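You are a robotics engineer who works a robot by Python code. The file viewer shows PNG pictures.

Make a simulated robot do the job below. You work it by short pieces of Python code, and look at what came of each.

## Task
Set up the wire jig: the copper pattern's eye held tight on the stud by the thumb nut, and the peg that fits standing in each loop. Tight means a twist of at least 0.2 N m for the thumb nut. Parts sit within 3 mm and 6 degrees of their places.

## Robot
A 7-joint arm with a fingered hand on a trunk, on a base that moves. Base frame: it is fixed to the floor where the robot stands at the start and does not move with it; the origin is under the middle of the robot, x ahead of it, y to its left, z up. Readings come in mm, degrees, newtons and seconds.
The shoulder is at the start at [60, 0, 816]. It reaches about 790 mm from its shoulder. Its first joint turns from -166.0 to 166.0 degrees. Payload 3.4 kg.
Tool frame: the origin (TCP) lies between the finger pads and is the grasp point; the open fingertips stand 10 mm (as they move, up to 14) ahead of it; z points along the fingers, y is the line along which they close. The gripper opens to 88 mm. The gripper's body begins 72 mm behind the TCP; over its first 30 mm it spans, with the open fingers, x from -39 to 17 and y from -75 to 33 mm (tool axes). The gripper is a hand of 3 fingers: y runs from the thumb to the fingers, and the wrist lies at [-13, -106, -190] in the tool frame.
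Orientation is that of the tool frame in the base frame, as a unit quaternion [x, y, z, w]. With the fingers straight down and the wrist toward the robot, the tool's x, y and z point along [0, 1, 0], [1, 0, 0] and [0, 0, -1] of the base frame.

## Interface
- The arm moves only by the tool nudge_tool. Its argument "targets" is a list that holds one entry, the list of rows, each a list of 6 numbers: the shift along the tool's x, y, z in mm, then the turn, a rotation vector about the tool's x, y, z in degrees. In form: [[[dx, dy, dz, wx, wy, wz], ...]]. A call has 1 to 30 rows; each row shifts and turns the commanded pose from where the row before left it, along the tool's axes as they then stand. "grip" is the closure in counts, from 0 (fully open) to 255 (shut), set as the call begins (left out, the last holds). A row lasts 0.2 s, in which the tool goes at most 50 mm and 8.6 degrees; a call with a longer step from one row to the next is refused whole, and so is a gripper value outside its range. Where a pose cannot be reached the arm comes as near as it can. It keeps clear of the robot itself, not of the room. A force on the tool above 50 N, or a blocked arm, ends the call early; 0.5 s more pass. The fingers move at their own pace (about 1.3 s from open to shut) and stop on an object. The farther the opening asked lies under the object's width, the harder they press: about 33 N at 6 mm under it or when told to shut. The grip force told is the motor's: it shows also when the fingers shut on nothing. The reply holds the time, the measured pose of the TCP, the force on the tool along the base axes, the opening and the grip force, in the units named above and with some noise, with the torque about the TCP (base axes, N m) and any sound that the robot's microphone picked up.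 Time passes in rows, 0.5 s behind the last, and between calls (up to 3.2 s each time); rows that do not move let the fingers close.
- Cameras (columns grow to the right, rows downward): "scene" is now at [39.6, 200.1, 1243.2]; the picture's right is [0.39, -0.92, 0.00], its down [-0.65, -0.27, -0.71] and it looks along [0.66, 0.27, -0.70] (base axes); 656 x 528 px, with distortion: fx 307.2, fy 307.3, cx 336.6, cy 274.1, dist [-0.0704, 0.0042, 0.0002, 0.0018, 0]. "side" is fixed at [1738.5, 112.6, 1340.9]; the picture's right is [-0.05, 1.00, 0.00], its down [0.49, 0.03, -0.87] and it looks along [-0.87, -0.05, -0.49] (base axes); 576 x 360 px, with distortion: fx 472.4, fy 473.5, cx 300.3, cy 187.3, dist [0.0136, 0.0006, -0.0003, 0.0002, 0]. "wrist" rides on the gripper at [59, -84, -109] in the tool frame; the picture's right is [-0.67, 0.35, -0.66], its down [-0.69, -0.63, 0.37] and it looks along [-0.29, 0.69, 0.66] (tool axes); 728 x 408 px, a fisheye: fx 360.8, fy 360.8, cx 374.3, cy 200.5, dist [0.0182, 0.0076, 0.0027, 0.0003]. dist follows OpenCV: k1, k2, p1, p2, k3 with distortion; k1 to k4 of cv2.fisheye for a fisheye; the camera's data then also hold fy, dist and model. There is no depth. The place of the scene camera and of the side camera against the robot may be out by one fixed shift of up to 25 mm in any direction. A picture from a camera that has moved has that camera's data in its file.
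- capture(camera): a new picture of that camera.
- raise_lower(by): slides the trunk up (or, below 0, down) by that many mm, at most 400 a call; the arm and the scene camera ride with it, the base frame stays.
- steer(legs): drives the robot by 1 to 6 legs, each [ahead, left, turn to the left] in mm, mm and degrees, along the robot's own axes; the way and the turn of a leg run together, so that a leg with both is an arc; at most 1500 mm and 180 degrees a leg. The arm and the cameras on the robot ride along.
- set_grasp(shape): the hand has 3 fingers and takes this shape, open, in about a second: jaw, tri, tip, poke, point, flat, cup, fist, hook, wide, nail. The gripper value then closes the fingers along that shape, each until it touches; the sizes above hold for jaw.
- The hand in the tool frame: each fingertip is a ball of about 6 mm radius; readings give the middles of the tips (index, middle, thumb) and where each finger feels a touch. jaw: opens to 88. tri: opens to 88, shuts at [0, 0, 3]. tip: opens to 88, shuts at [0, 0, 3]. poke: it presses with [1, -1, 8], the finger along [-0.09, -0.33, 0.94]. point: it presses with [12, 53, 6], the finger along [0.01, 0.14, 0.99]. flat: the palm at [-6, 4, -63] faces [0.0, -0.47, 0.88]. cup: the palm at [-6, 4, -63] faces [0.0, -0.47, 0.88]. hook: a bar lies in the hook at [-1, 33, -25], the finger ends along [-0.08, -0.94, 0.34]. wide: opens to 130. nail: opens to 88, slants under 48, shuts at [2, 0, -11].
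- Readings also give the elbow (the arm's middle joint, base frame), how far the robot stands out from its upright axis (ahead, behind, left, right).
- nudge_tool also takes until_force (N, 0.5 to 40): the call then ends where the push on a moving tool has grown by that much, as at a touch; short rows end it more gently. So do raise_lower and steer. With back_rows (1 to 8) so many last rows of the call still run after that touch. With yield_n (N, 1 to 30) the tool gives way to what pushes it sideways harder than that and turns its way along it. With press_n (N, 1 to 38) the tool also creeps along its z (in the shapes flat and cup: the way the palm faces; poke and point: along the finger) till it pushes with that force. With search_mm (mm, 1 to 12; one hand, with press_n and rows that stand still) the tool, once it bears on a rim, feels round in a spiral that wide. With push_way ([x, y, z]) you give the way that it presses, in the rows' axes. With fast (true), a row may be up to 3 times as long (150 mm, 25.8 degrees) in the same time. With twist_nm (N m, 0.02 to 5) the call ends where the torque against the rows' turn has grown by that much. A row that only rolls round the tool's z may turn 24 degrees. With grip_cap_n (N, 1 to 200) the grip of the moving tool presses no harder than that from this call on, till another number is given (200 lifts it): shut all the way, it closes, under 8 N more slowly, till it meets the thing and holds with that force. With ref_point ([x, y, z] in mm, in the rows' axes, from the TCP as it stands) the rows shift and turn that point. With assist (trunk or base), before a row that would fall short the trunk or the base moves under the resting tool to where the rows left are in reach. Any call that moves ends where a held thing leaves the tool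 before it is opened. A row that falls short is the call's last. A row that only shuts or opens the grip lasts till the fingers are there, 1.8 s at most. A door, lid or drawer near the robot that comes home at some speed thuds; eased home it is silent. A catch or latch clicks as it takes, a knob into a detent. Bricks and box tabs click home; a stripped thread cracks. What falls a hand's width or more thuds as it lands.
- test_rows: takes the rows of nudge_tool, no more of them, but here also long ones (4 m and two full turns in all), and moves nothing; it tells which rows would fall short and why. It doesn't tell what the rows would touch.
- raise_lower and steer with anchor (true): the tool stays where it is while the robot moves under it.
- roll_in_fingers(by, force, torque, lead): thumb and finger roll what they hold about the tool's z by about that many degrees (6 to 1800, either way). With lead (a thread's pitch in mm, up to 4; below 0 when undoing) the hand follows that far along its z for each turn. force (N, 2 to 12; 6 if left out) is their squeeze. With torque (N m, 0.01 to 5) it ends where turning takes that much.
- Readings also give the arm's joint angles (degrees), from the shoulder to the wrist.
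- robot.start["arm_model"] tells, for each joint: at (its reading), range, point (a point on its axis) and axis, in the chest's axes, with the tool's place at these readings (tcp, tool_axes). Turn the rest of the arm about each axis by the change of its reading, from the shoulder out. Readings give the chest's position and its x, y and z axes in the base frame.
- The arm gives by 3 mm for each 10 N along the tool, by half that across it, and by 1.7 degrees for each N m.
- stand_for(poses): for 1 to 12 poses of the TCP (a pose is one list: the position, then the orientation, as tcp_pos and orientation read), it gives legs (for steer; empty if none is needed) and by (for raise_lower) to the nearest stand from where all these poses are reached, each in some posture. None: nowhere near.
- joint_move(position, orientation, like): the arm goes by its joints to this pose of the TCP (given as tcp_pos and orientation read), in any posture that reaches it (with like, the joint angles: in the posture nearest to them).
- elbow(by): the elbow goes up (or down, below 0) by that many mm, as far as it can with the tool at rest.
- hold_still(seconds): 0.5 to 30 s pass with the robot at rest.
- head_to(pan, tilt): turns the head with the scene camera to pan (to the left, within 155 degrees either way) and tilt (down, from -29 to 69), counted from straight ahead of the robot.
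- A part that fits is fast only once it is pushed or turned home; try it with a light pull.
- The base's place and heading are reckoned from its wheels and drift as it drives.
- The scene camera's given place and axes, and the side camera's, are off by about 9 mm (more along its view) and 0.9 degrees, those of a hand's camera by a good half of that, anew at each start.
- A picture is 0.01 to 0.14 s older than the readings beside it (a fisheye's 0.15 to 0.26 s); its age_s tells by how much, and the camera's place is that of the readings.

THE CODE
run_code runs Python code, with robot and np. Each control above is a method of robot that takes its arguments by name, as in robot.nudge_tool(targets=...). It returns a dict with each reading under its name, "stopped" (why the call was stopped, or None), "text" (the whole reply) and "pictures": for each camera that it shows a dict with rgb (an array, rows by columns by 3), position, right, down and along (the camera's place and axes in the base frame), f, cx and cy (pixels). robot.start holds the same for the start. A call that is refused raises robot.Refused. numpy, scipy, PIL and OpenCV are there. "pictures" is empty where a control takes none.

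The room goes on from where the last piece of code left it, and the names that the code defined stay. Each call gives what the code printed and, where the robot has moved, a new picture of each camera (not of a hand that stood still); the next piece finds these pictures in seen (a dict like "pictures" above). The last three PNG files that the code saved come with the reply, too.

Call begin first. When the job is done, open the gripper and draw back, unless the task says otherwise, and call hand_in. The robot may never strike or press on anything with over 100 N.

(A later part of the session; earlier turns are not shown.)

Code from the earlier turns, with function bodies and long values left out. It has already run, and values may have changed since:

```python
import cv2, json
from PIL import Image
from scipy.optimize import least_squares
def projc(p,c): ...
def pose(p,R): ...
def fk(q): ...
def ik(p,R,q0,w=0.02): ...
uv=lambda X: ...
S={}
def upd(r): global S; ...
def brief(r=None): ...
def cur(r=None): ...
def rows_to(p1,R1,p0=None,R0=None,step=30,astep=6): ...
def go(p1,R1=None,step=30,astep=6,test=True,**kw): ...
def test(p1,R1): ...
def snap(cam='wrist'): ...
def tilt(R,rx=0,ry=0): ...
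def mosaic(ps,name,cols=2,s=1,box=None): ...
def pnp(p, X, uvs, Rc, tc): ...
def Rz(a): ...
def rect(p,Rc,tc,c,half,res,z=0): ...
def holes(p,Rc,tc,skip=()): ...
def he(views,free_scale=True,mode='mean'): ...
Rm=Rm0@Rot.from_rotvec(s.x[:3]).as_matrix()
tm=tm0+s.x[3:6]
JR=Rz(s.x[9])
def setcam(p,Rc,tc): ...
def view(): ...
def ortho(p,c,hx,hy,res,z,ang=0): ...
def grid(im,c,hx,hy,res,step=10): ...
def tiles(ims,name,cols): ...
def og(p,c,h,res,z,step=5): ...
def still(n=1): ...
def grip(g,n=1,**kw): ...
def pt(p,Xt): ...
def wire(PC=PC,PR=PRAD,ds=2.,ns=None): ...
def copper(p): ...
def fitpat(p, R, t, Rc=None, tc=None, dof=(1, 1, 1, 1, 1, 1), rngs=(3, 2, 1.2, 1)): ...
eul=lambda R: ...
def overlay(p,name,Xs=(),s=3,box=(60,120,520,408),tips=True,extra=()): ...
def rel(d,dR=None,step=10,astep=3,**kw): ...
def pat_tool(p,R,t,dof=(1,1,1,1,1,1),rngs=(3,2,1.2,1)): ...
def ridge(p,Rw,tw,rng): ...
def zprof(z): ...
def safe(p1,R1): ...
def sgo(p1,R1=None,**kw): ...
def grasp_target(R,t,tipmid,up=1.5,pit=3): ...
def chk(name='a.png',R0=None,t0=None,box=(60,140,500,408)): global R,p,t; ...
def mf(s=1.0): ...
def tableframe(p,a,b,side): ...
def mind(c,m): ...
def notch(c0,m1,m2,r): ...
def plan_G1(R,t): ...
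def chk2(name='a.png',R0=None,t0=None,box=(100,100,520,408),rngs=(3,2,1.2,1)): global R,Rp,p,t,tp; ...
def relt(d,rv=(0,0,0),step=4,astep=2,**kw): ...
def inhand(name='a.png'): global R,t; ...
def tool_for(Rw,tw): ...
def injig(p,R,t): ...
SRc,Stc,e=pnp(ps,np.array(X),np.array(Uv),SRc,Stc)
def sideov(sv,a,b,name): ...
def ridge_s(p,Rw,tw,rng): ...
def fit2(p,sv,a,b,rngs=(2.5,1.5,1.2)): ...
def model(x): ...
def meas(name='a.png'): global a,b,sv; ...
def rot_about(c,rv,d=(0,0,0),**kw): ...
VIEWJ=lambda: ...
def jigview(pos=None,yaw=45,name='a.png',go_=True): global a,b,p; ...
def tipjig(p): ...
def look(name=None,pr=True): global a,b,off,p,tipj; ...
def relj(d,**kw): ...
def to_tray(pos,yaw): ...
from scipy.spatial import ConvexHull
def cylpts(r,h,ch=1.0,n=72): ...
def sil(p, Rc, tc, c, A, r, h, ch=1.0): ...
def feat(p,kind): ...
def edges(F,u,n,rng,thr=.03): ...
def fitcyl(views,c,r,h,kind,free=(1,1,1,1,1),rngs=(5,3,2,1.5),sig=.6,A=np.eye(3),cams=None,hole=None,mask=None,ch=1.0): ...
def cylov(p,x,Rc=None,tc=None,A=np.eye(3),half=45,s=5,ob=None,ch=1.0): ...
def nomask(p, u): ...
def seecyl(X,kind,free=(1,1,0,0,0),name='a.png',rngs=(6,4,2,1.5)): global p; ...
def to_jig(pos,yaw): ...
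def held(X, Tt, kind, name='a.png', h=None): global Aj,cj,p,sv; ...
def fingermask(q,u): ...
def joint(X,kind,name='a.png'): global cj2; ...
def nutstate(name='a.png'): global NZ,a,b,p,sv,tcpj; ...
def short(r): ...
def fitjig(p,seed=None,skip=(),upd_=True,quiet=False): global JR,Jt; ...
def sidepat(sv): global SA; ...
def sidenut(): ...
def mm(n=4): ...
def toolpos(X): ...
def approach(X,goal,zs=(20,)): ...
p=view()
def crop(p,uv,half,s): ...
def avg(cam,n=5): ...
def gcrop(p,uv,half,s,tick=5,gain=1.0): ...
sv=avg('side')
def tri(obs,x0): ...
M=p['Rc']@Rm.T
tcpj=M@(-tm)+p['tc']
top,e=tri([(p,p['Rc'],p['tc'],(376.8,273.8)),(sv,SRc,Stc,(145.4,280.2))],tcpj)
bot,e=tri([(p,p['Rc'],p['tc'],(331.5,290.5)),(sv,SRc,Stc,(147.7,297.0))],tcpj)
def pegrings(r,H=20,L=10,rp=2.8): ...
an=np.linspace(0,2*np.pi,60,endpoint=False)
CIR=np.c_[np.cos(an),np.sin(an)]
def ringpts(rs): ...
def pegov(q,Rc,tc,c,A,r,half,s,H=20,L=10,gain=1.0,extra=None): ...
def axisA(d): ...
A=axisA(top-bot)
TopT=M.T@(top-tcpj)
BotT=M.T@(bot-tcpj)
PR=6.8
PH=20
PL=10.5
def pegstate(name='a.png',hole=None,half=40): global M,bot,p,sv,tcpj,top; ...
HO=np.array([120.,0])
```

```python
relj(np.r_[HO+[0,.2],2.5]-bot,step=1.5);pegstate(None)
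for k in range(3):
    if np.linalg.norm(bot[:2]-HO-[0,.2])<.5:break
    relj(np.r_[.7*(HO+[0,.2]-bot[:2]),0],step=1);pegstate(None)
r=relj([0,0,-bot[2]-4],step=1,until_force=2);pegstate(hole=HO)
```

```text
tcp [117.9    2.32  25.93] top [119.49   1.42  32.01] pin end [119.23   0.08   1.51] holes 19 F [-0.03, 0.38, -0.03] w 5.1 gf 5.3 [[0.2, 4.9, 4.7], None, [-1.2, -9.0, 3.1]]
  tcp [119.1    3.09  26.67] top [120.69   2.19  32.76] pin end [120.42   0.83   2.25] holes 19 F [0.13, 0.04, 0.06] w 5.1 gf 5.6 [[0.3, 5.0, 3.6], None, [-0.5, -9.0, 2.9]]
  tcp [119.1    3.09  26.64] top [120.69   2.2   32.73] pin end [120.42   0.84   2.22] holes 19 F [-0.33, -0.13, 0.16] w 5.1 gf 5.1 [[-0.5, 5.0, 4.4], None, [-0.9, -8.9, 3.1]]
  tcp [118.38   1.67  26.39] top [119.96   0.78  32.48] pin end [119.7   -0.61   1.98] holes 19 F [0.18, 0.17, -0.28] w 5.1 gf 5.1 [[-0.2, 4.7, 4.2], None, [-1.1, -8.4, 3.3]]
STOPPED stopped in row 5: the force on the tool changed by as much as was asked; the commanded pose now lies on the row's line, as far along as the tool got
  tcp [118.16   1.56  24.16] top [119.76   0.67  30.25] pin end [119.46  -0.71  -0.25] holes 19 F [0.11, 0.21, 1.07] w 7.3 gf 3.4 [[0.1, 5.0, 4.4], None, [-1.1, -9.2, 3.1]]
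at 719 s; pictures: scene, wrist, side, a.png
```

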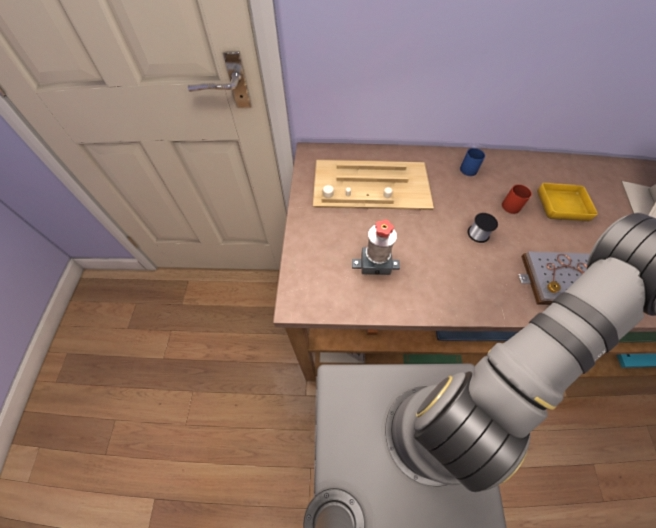

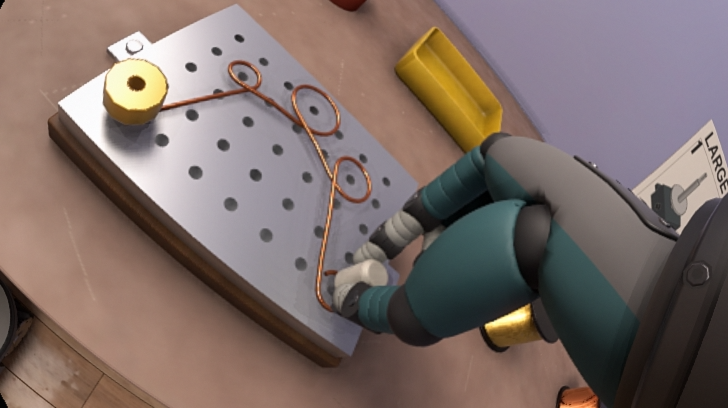

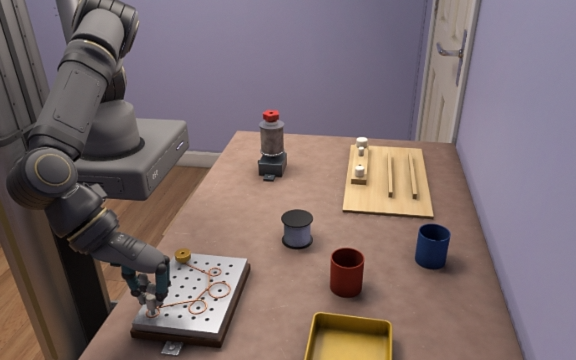

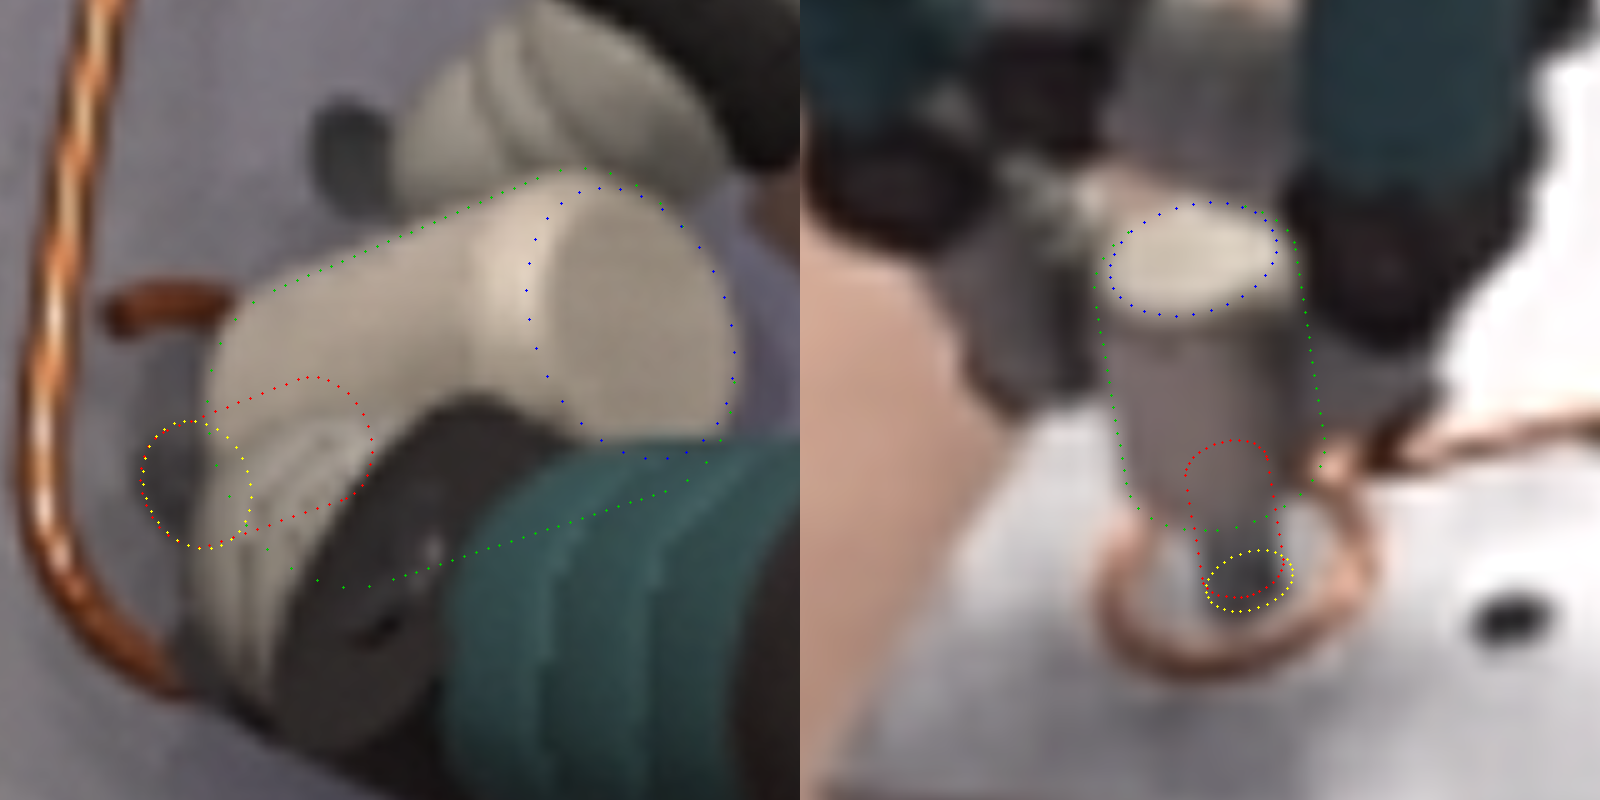

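```python
def pressrows(ds,press=1.5,**kw):
    Rn=cur()[1];rows=[[float(v) for v in Rn.T@(JR@np.r_[d,0])]+[0,0,0] for d in ds]
    r=upd(robot.nudge_tool(targets=[rows],press_n=press,**kw))
    if r['stopped']:print('STOPPED',r['stopped'])
    return r
r=pressrows([(.13,.22)]*4+[(0,0)]*3);pegstate(hole=HO)
```

```text
tcp [117.88   2.41  23.9 ] top [119.47   1.52  29.99] pin end [119.18   0.12  -0.51] holes 18 F [-0.09, -0.15, 0.56] w 8.5 gf 5.1 [[-0.3, 4.1, 2.6], None, [-1.1, -9.8, 3.3]]
at 722 s; pictures: scene, wrist, side, a.png
```

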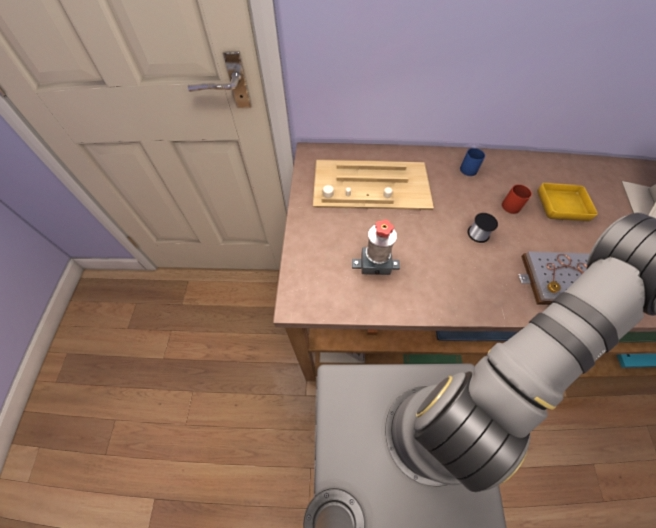

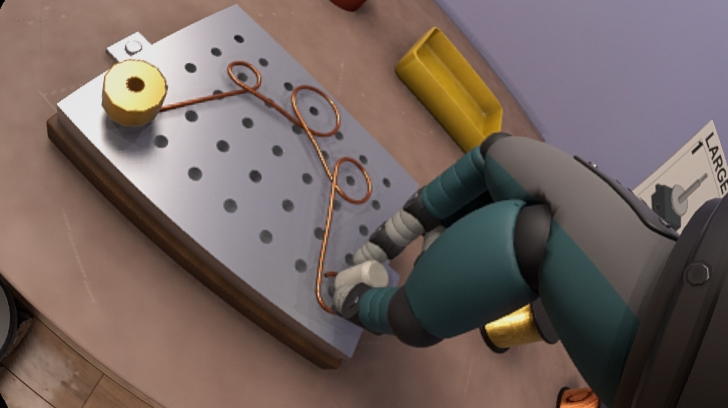

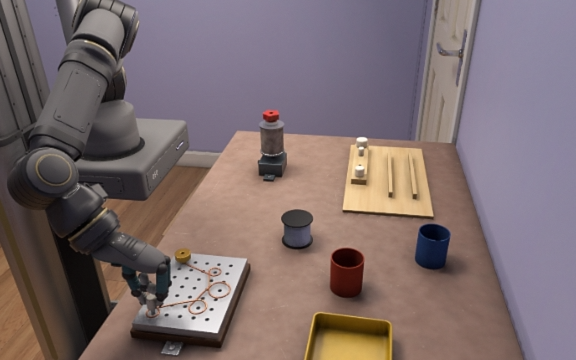

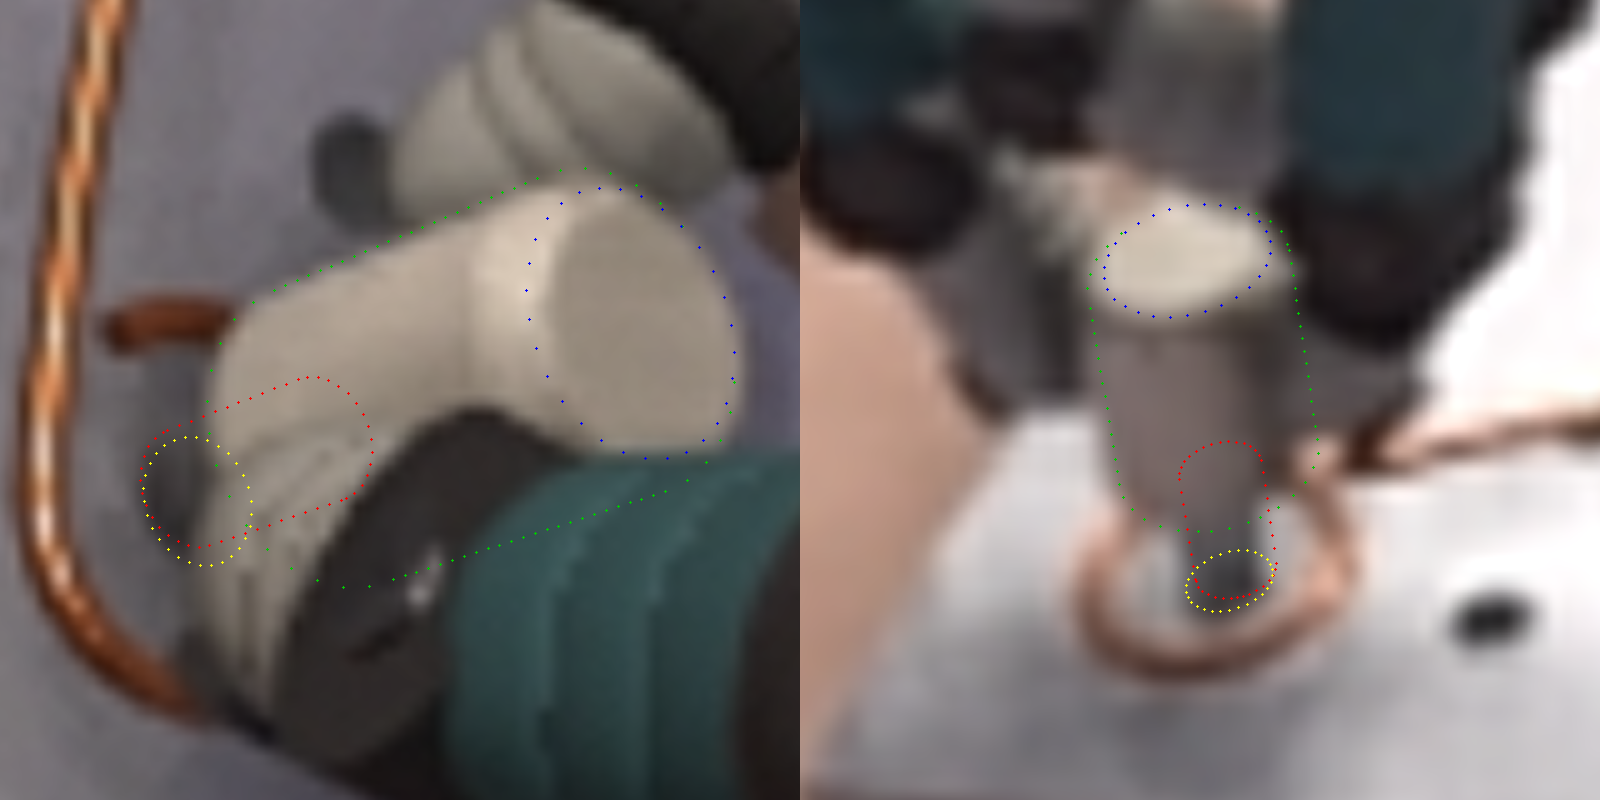

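```python
sv=avg('side',8);q=avg('wrist',8)
hs=projc(sv,(np.r_[HO,0]-Stc)@SRc)[0];hw=projc(p,(np.r_[HO,0]-p['tc'])@p['Rc'])[0];print(hs,hw)
def enh(q,uv,half,s,lo,hi):
    q=dict(q);q['rgb']=np.clip((q['rgb'].astype(float)-lo)/(hi-lo)*255,0,255).astype(np.uint8);return gcrop(q,uv,half,s)
tiles([enh(q,hw,16,25,40,140),enh(sv,hs+[0,-3],10,40,30,200)],'a.png',2)
for d in ([1,0,0],[0,1,0],[0,0,1]):print(d,projc(sv,(np.r_[HO,0]+d-Stc)@SRc)[0]-hs,projc(p,(np.r_[HO,0]+d-p['tc'])@p['Rc'])[0]-hw)
np.set_printoptions(linewidth=200);u,v=int(hs[0]),int(hs[1]);print(u-6,v-7);print(sv['rgb'][v-7:v+6,u-6:u+8,2])
```

```text
[152.98 312.54] [333.34 291.65]
[1, 0, 0] [-0.29  0.5 ] [1.59 1.24]
[0, 1, 0] [0.66 0.07] [ 0.84 -1.73]
[0, 0, 1] [-0.11 -0.52] [ 1.25 -0.4 ]
146 305
[[140  90  80  80  78  76  72  64  55  47  48  60  64  46]
 [146  95  78  78  78  76  73  68  60  45  56 102 108  41]
 [150 103  78  78  78  76  72  68  61  40  51  95  80  43]
 [160 118  77  73  75  74  71  66  59  63  62  63  84 124]
 [158 137  88  70  74  71  69  65  68 113 116  82  75 123]
 [145 124  88  91  92  68  66  66  70 121 127 105  73 105]
 [117 103  97 118 117  70  63  63  66 119 130 122  95 108]
 [ 90  96 118 119 121  77  58  51  56 111 126 114 115 100]
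 [ 72  90 116 113 113  74  52  46  50  93 121 114 118 118]
 [ 60  82 101 106 108  76  51  54  78 102  99  85  92 126]
 [ 58  62  83  95 105  93  74  77  89  77  64  85 110 127]
 [ 69  47  54  61  74  74  62  57  51  55  84 118 117 122]
 [ 81  68  55  39  36  36  38  50  67  96 112 118 115 123]]
at 722 s; pictures: a.png
```

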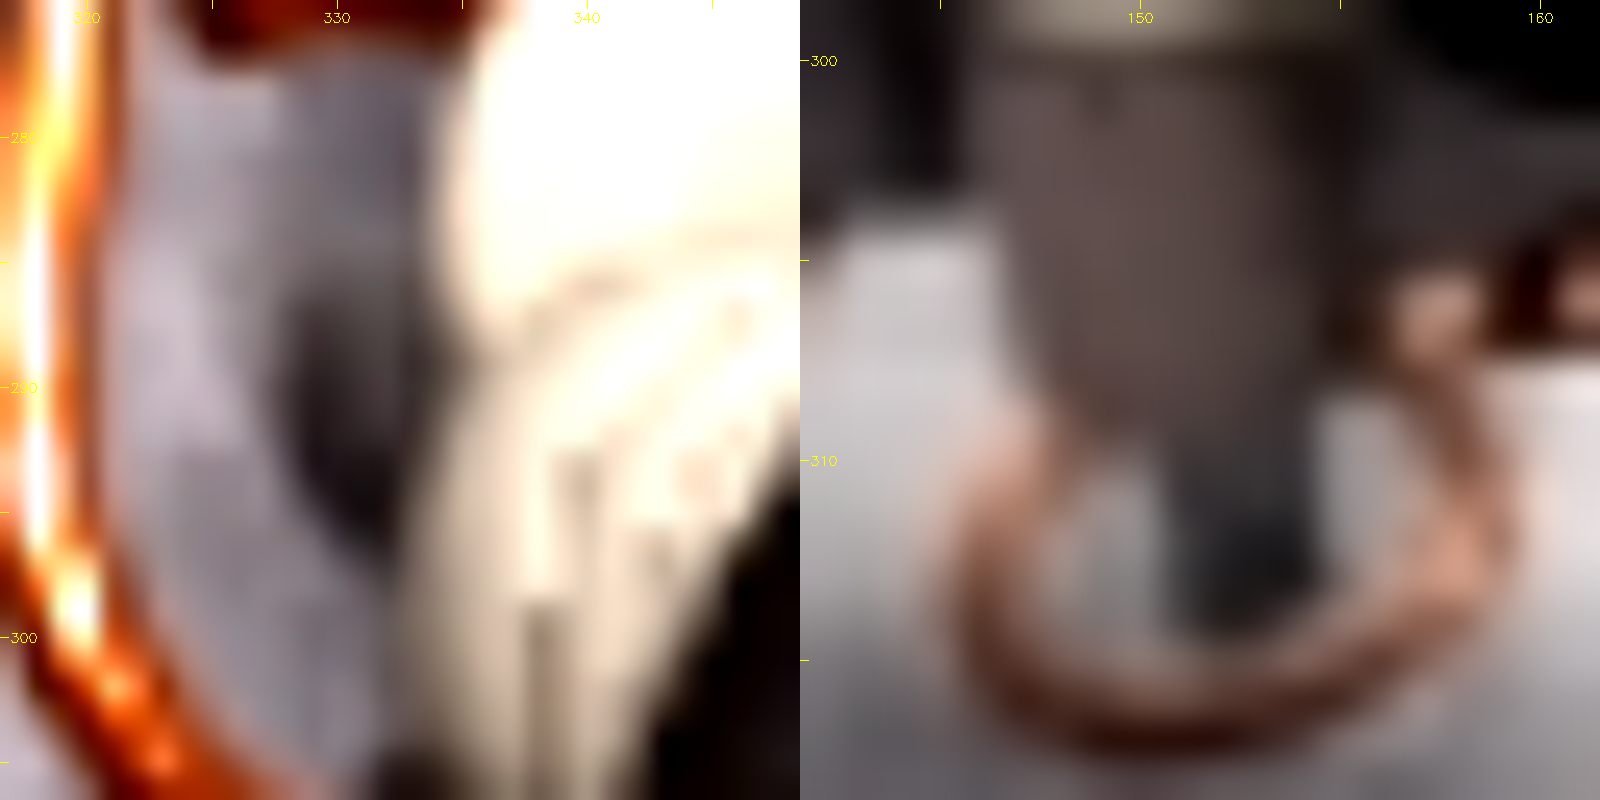

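```python
r=pressrows([(.2,0)]*4+[(0,0)]*6,press=2.0);short(r);pegstate(hole=HO)
```

```text
['force: [0.3, -0.3, 3.4]', 'mean force: [0.01, -0.06, 1.97]', 'moment: [-0.06, -0.01, -0.01]', 'grip_width: 8.2', 'gripper_force: 6.9', 'touch: [[0.8, 4.0, 3.1], -, [0.1, -8.9, 2.3]]']
  tcp [119.27   2.57  23.43] top [120.86   1.68  29.52] pin end [120.61   0.31  -0.98] holes 19 F [0.14, -0.63, 2.97] w 8.1 gf 6.9 [[0.9, 4.0, 2.6], None, [-0.5, -9.0, 3.1]]
at 725 s; pictures: scene, wrist, side, a.png
```

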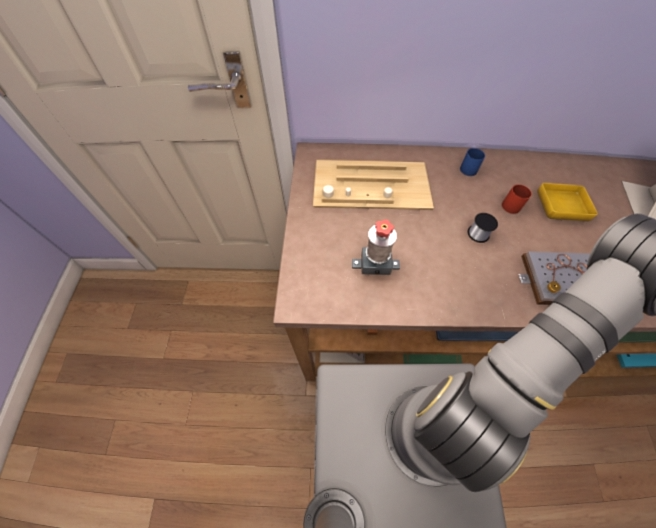

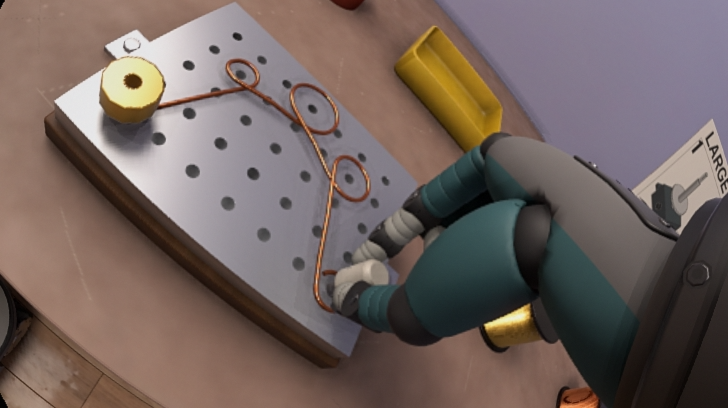

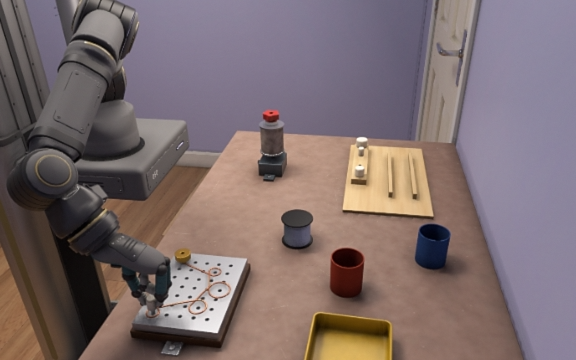

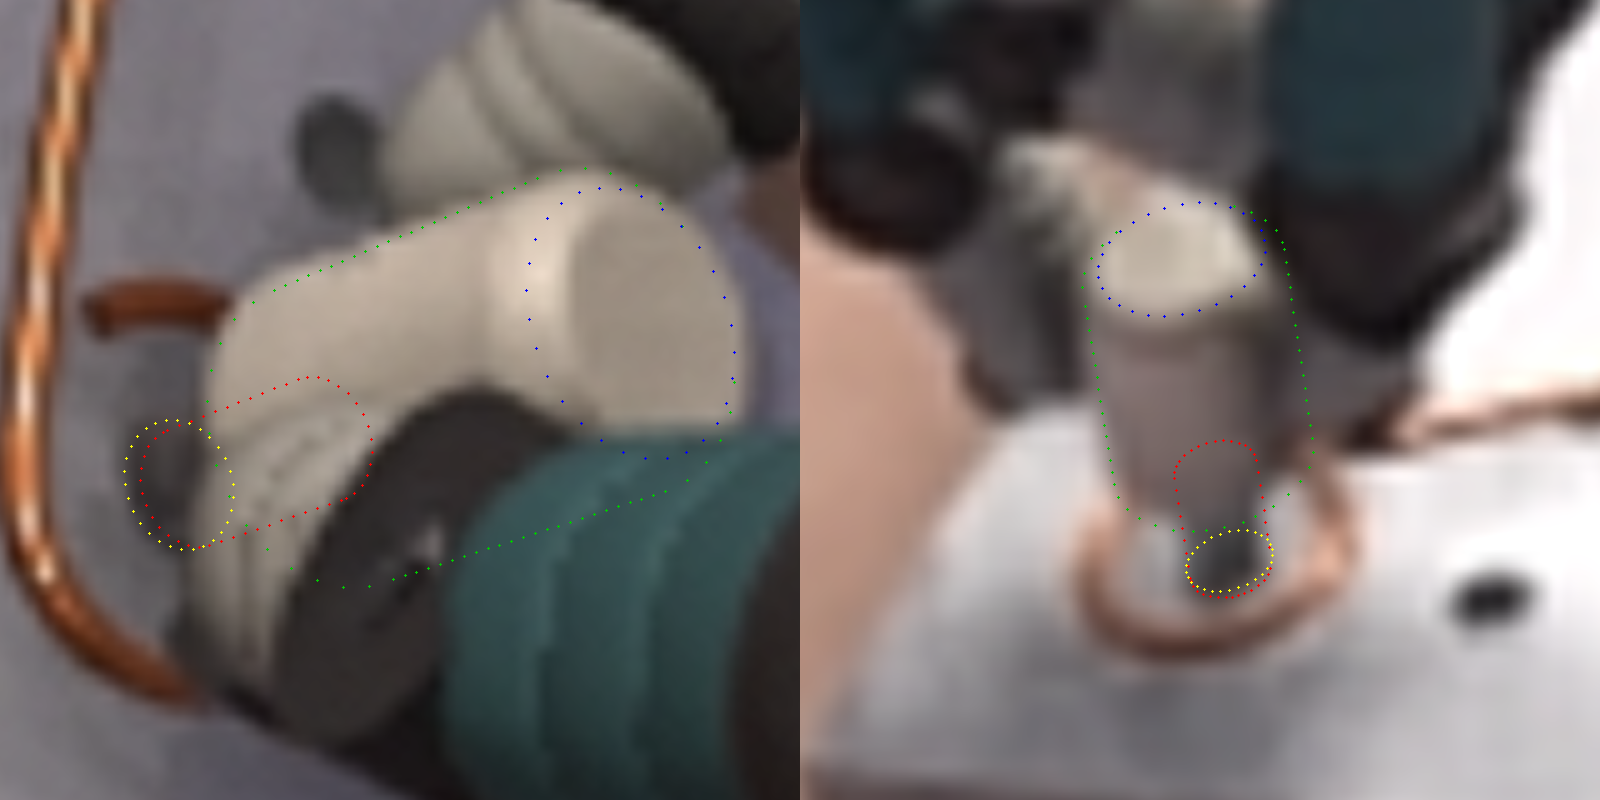

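```python
r=pressrows([(-.3,-.25)]*5+[(0,0)]*3,press=1.5);pegstate(None)
grip(255,4,grip_cap_n=16);short(S);pegstate(hole=HO)
```

```text
tcp [117.69   1.69  23.69] top [119.27   0.79  29.78] pin end [119.03  -0.53  -0.73] holes 18 F [0.12, 0.37, 1.43] w 7.5 gf 4.4 [[0.3, 5.0, 2.9], None, [-0.4, -8.9, 3.5]]
['force: [0.0, -0.1, 0.6]', 'mean force: [-0.05, 0.11, 0.95]', 'moment: [-0.02, -0.01, 0.0]', 'grip_width: 7.5', 'gripper_force: 10.3', 'touch: [[0.5, 4.3, 3.1], -, [-0.2, -8.8, 2.1]]']
  tcp [117.14   0.92  23.71] top [118.73   0.03  29.8 ] pin end [118.46  -1.35  -0.71] holes 18 F [-0.14, 0.05, 0.42] w 7.5 gf 10.1 [[0.3, 5.1, 3.6], None, [-0.3, -8.3, 1.4]]
at 728 s; pictures: scene, wrist, side, a.png
```

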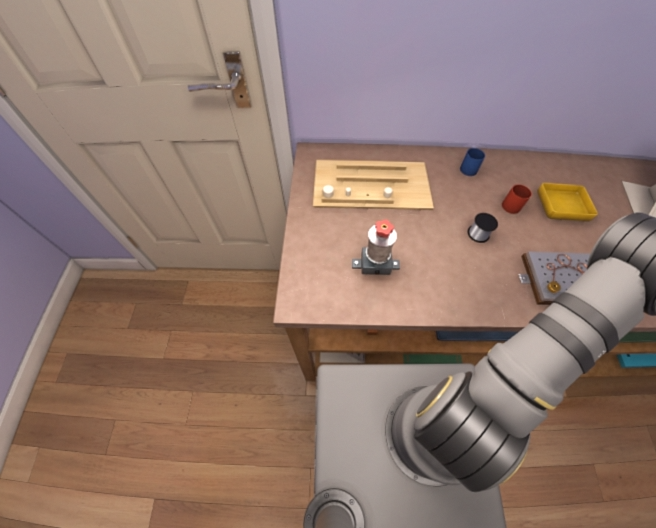

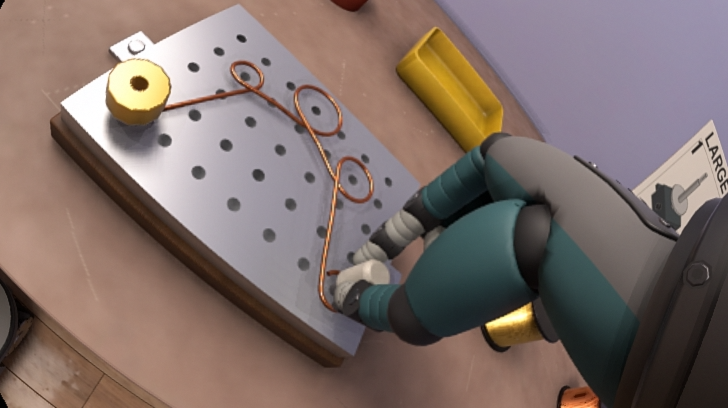

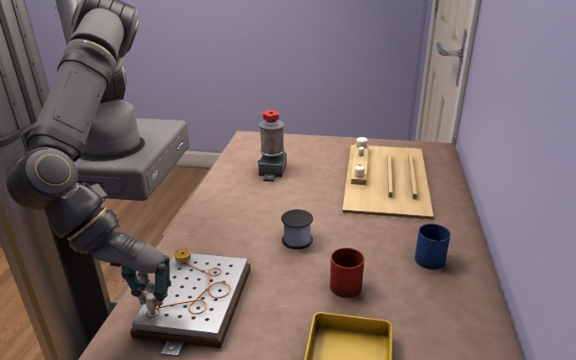

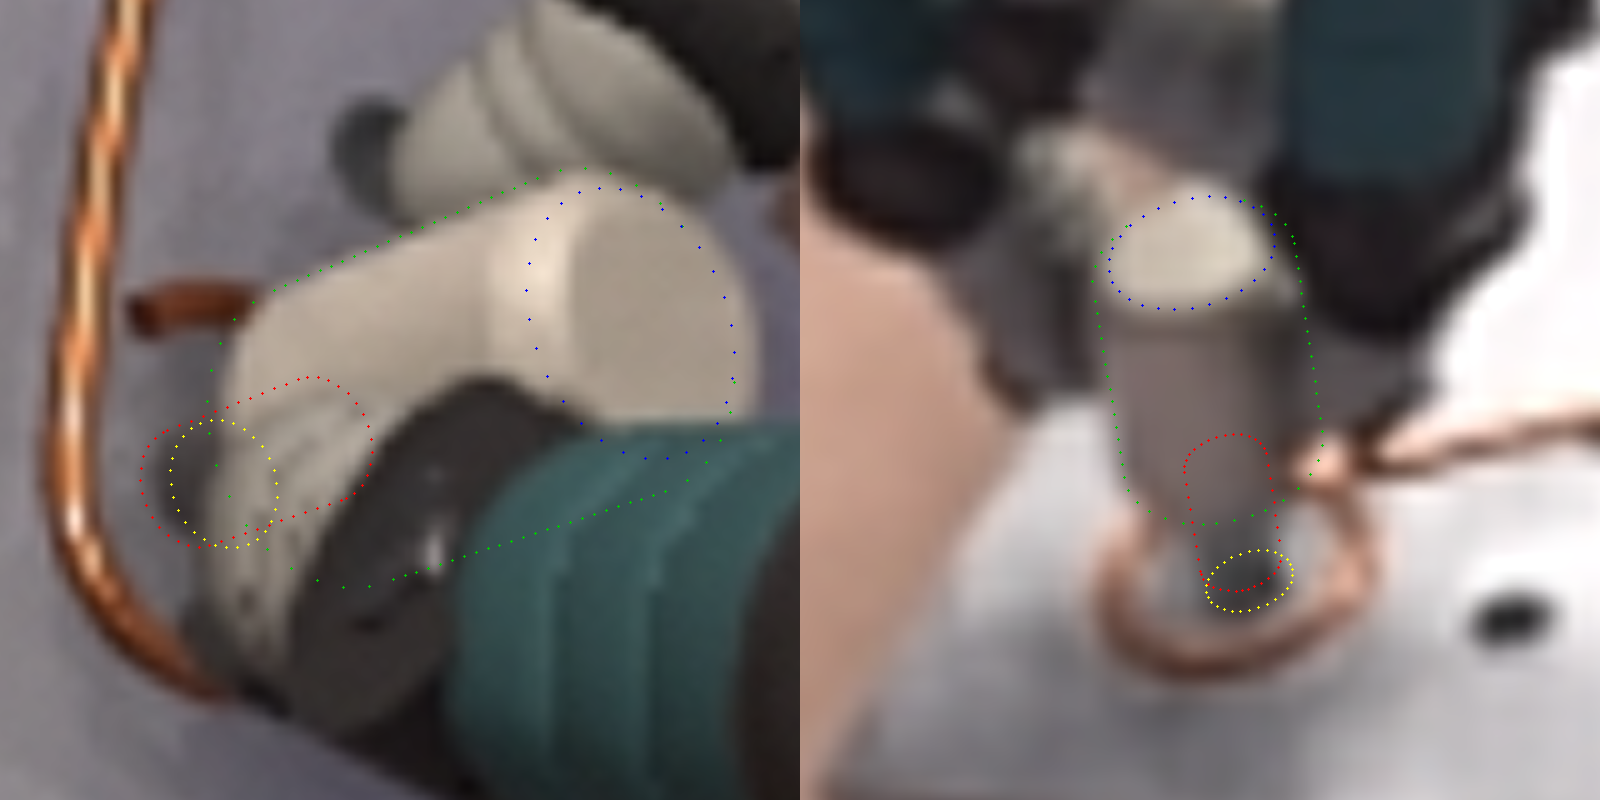

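```python
t0=tcpj.copy()
relj([0,0,2],step=1);pegstate(None)
tgt=t0[:2]+[.8,.45]
for k in range(6):
    e=tgt-tcpj[:2]
    if np.linalg.norm(e)<.3:break
    relj(np.r_[.7*e,np.clip(t0[2]+2-tcpj[2],-.5,.5)],step=1);pegstate(None)
pegstate(hole=HO)
sv=avg('side',8);q=avg('wrist',8)
hs=projc(sv,(np.r_[HO,0]-Stc)@SRc)[0];hw=projc(p,(np.r_[HO,0]-p['tc'])@p['Rc'])[0];print(hs,hw)
tiles([enh(q,hw,16,25,40,140),enh(sv,hs+[0,-3],10,40,30,200)],'b.png',2)
```

```text
tcp [117.7    1.39  25.23] top [119.29   0.5   31.32] pin end [119.01  -0.89   0.82] holes 19 F [0.07, 0.4, -0.12] w 7.4 gf 10.7 [[-0.3, 5.1, 2.9], None, [0.1, -8.8, 1.7]]
  tcp [117.68   1.36  25.09] top [119.27   0.47  31.18] pin end [119.01  -0.89   0.67] holes 19 F [0.19, 0.1, 0.06] w 7.4 gf 10.7 [[0.6, 4.9, 2.2], None, [-0.5, -8.6, 1.8]]
[152.98 312.54] [332.99 290.57]
at 730 s; pictures: scene, wrist, side, a.png, b.png
```

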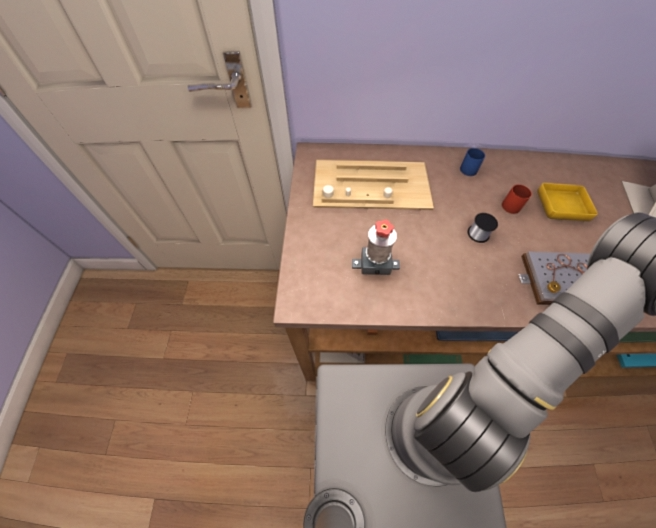

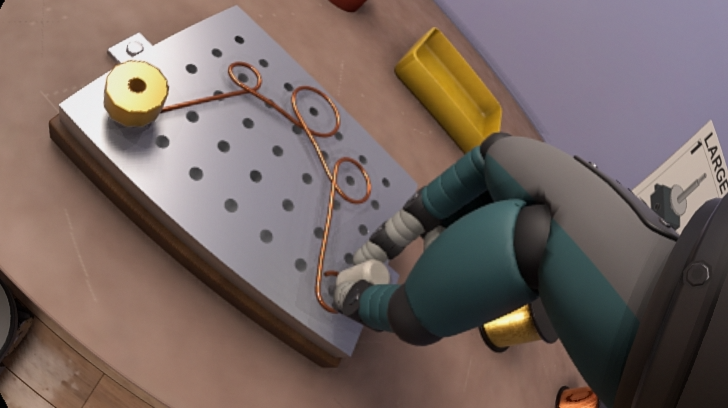

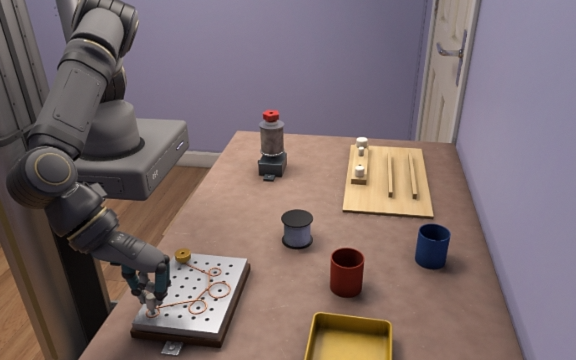

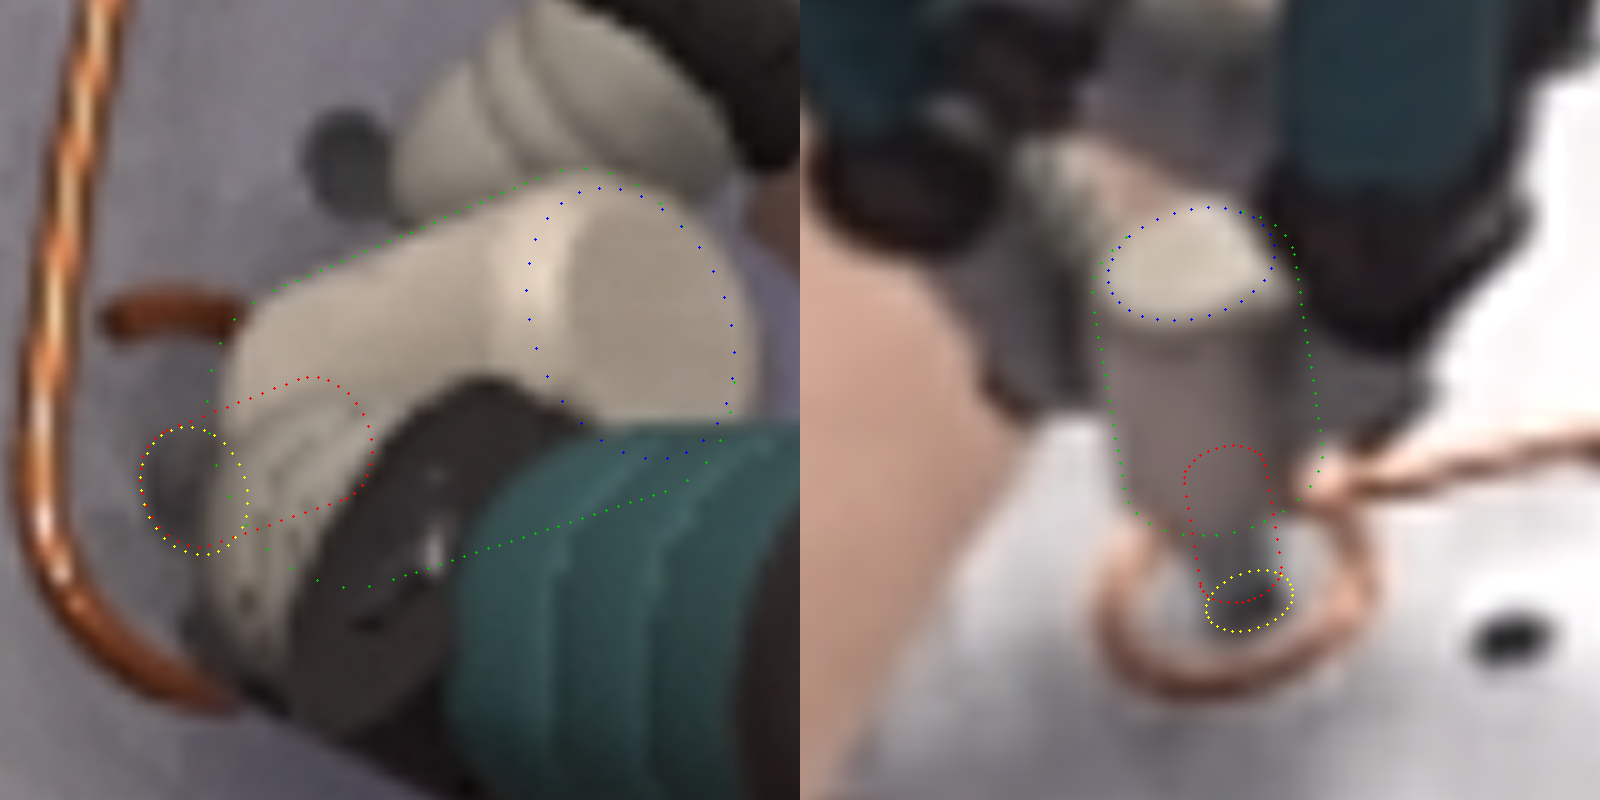

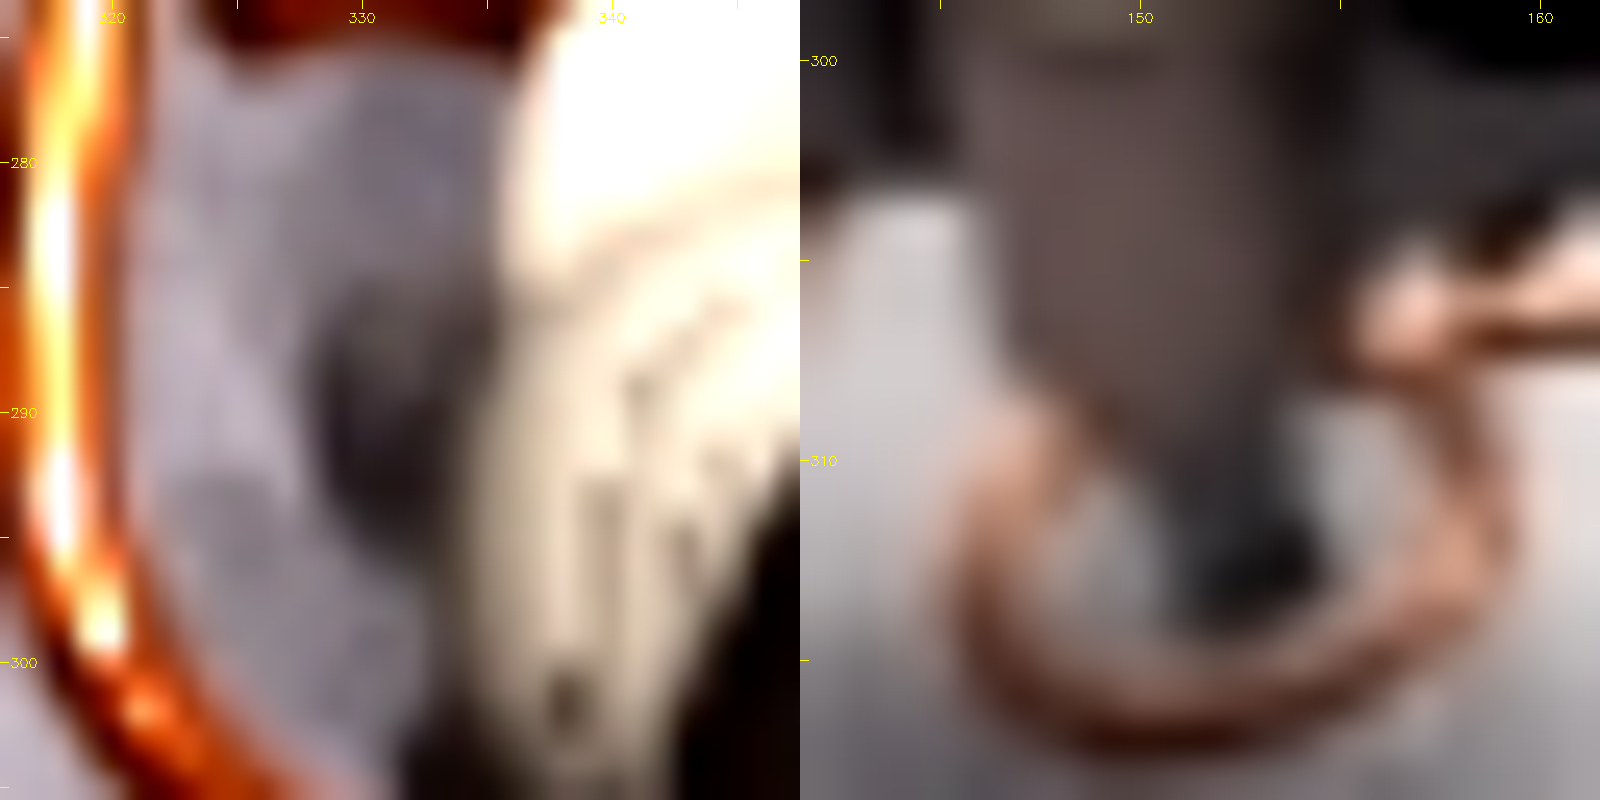

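```python
def servo(tgt,z,tol=.3,n=8):
    for k in range(n):
        e=tgt-tcpj[:2]
        if np.linalg.norm(e)<tol:break
        relj(np.r_[.7*e,np.clip(z-tcpj[2],-.5,.5)],step=1);pegstate(None)
servo(np.array([117.95,2.2]),25.2)
r=relj([0,0,-5],step=.7,until_force=2.5);pegstate(hole=HO)
```

```text
tcp [117.93   2.    25.71] top [119.52   1.11  31.8 ] pin end [119.25  -0.25   1.29] holes 19 F [0.11, -0.01, 0.0] w 7.4 gf 10.0 [[0.4, 4.9, 3.2], None, [0.3, -9.3, 2.0]]
STOPPED stopped in row 7: the force on the tool changed by as much as was asked; the commanded pose now lies on the row's line, as far along as the tool got
  tcp [117.95   1.69  22.85] top [119.54   0.79  28.94] pin end [119.27  -0.56  -1.56] holes 18 F [0.09, 0.59, 0.06] w 7.2 gf 6.9 [[-0.1, 3.7, 3.9], None, [0.8, -8.4, 2.4]]
at 734 s; pictures: scene, wrist, side, a.png
```

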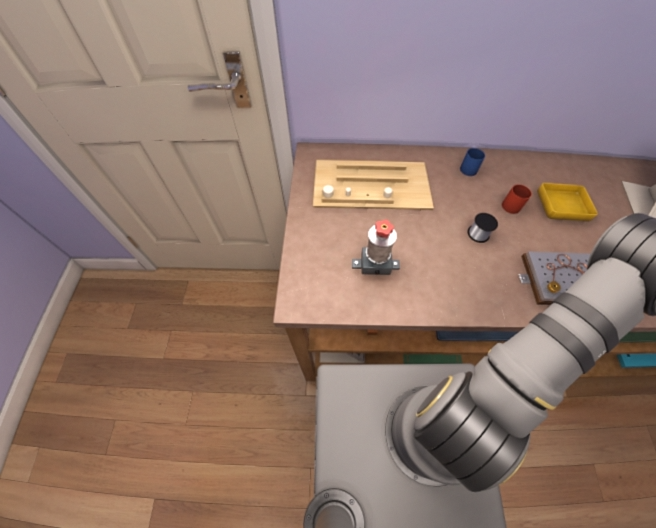

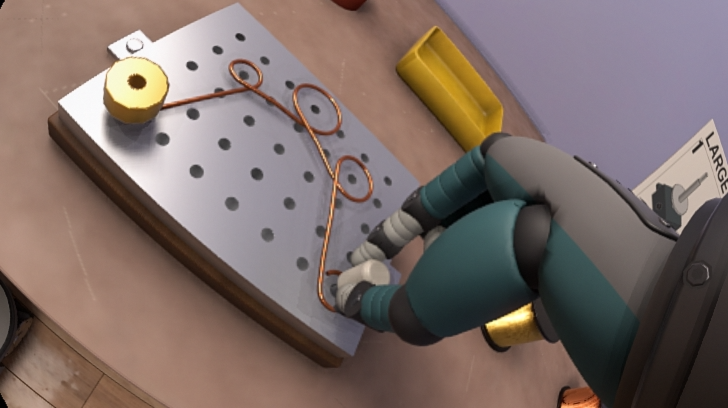

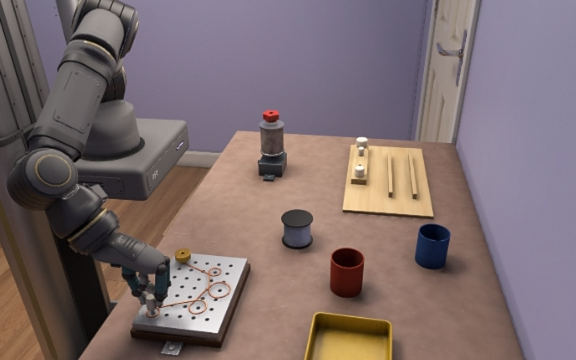

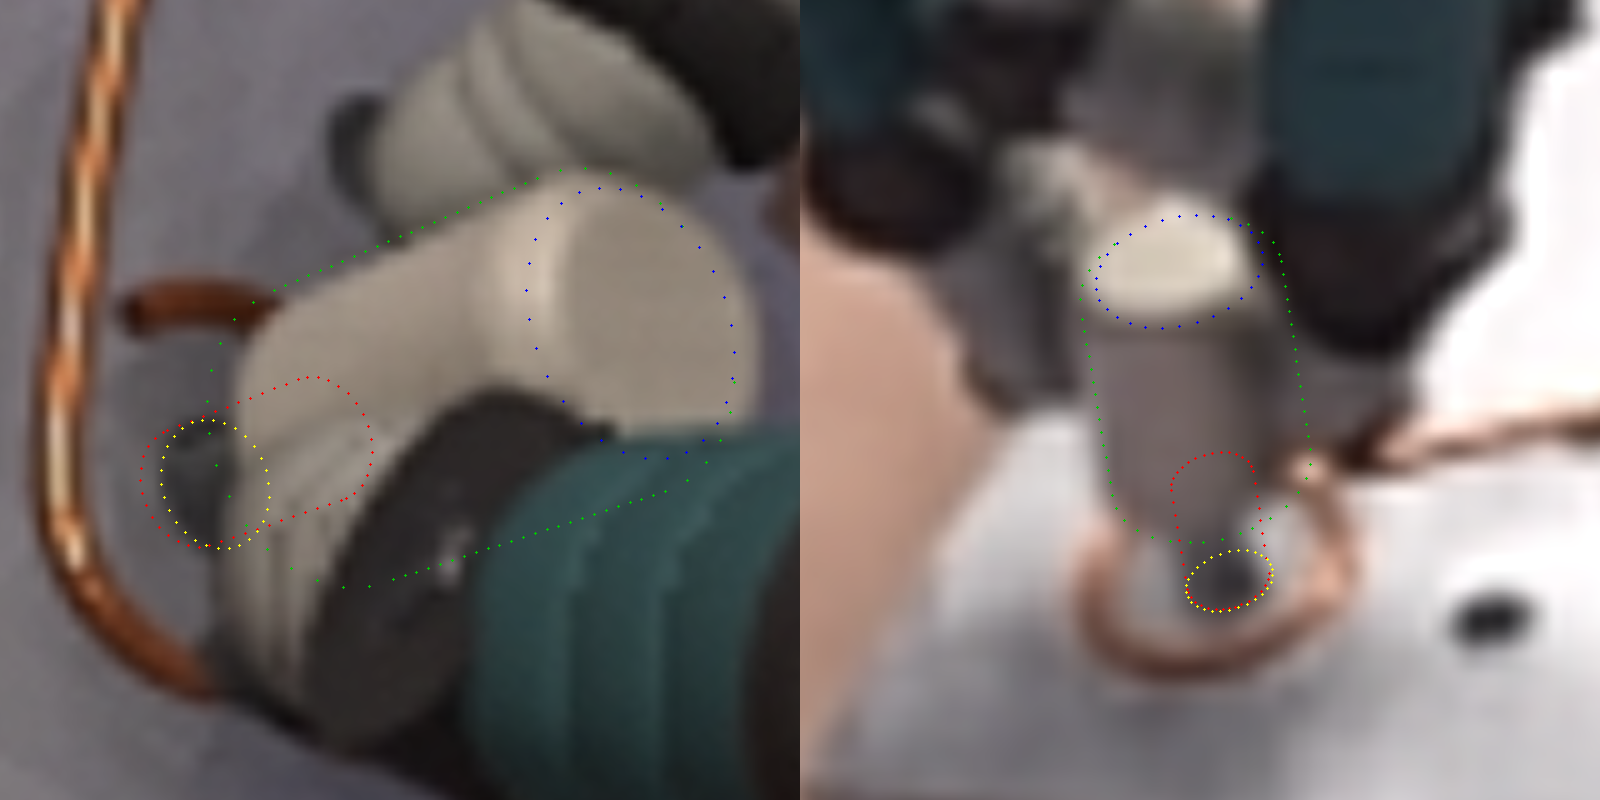

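```python
r=relj([0,0,-4],step=.7,until_force=3);pegstate(None)
if not r['stopped']:r=relj([0,0,-3],step=.7,until_force=3)
pegstate(hole=HO)
```

```text
tcp [117.33   2.07  19.09] top [118.92   1.18  25.18] pin end [118.65  -0.19  -5.32] holes 18 F [0.49, 0.8, 0.48] w 6.7 gf 7.3 [[-0.3, 3.5, 4.3], None, [0.0, -9.6, 1.6]]
  tcp [118.16   1.01  16.05] top [119.74   0.11  22.14] pin end [119.48  -1.24  -8.37] holes 18 F [0.34, 2.51, 0.35] w 6.4 gf 8.0 [[-0.5, 5.0, 4.3], None, [-1.2, -8.8, 1.9]]
at 738 s; pictures: scene, wrist, side, a.png
```

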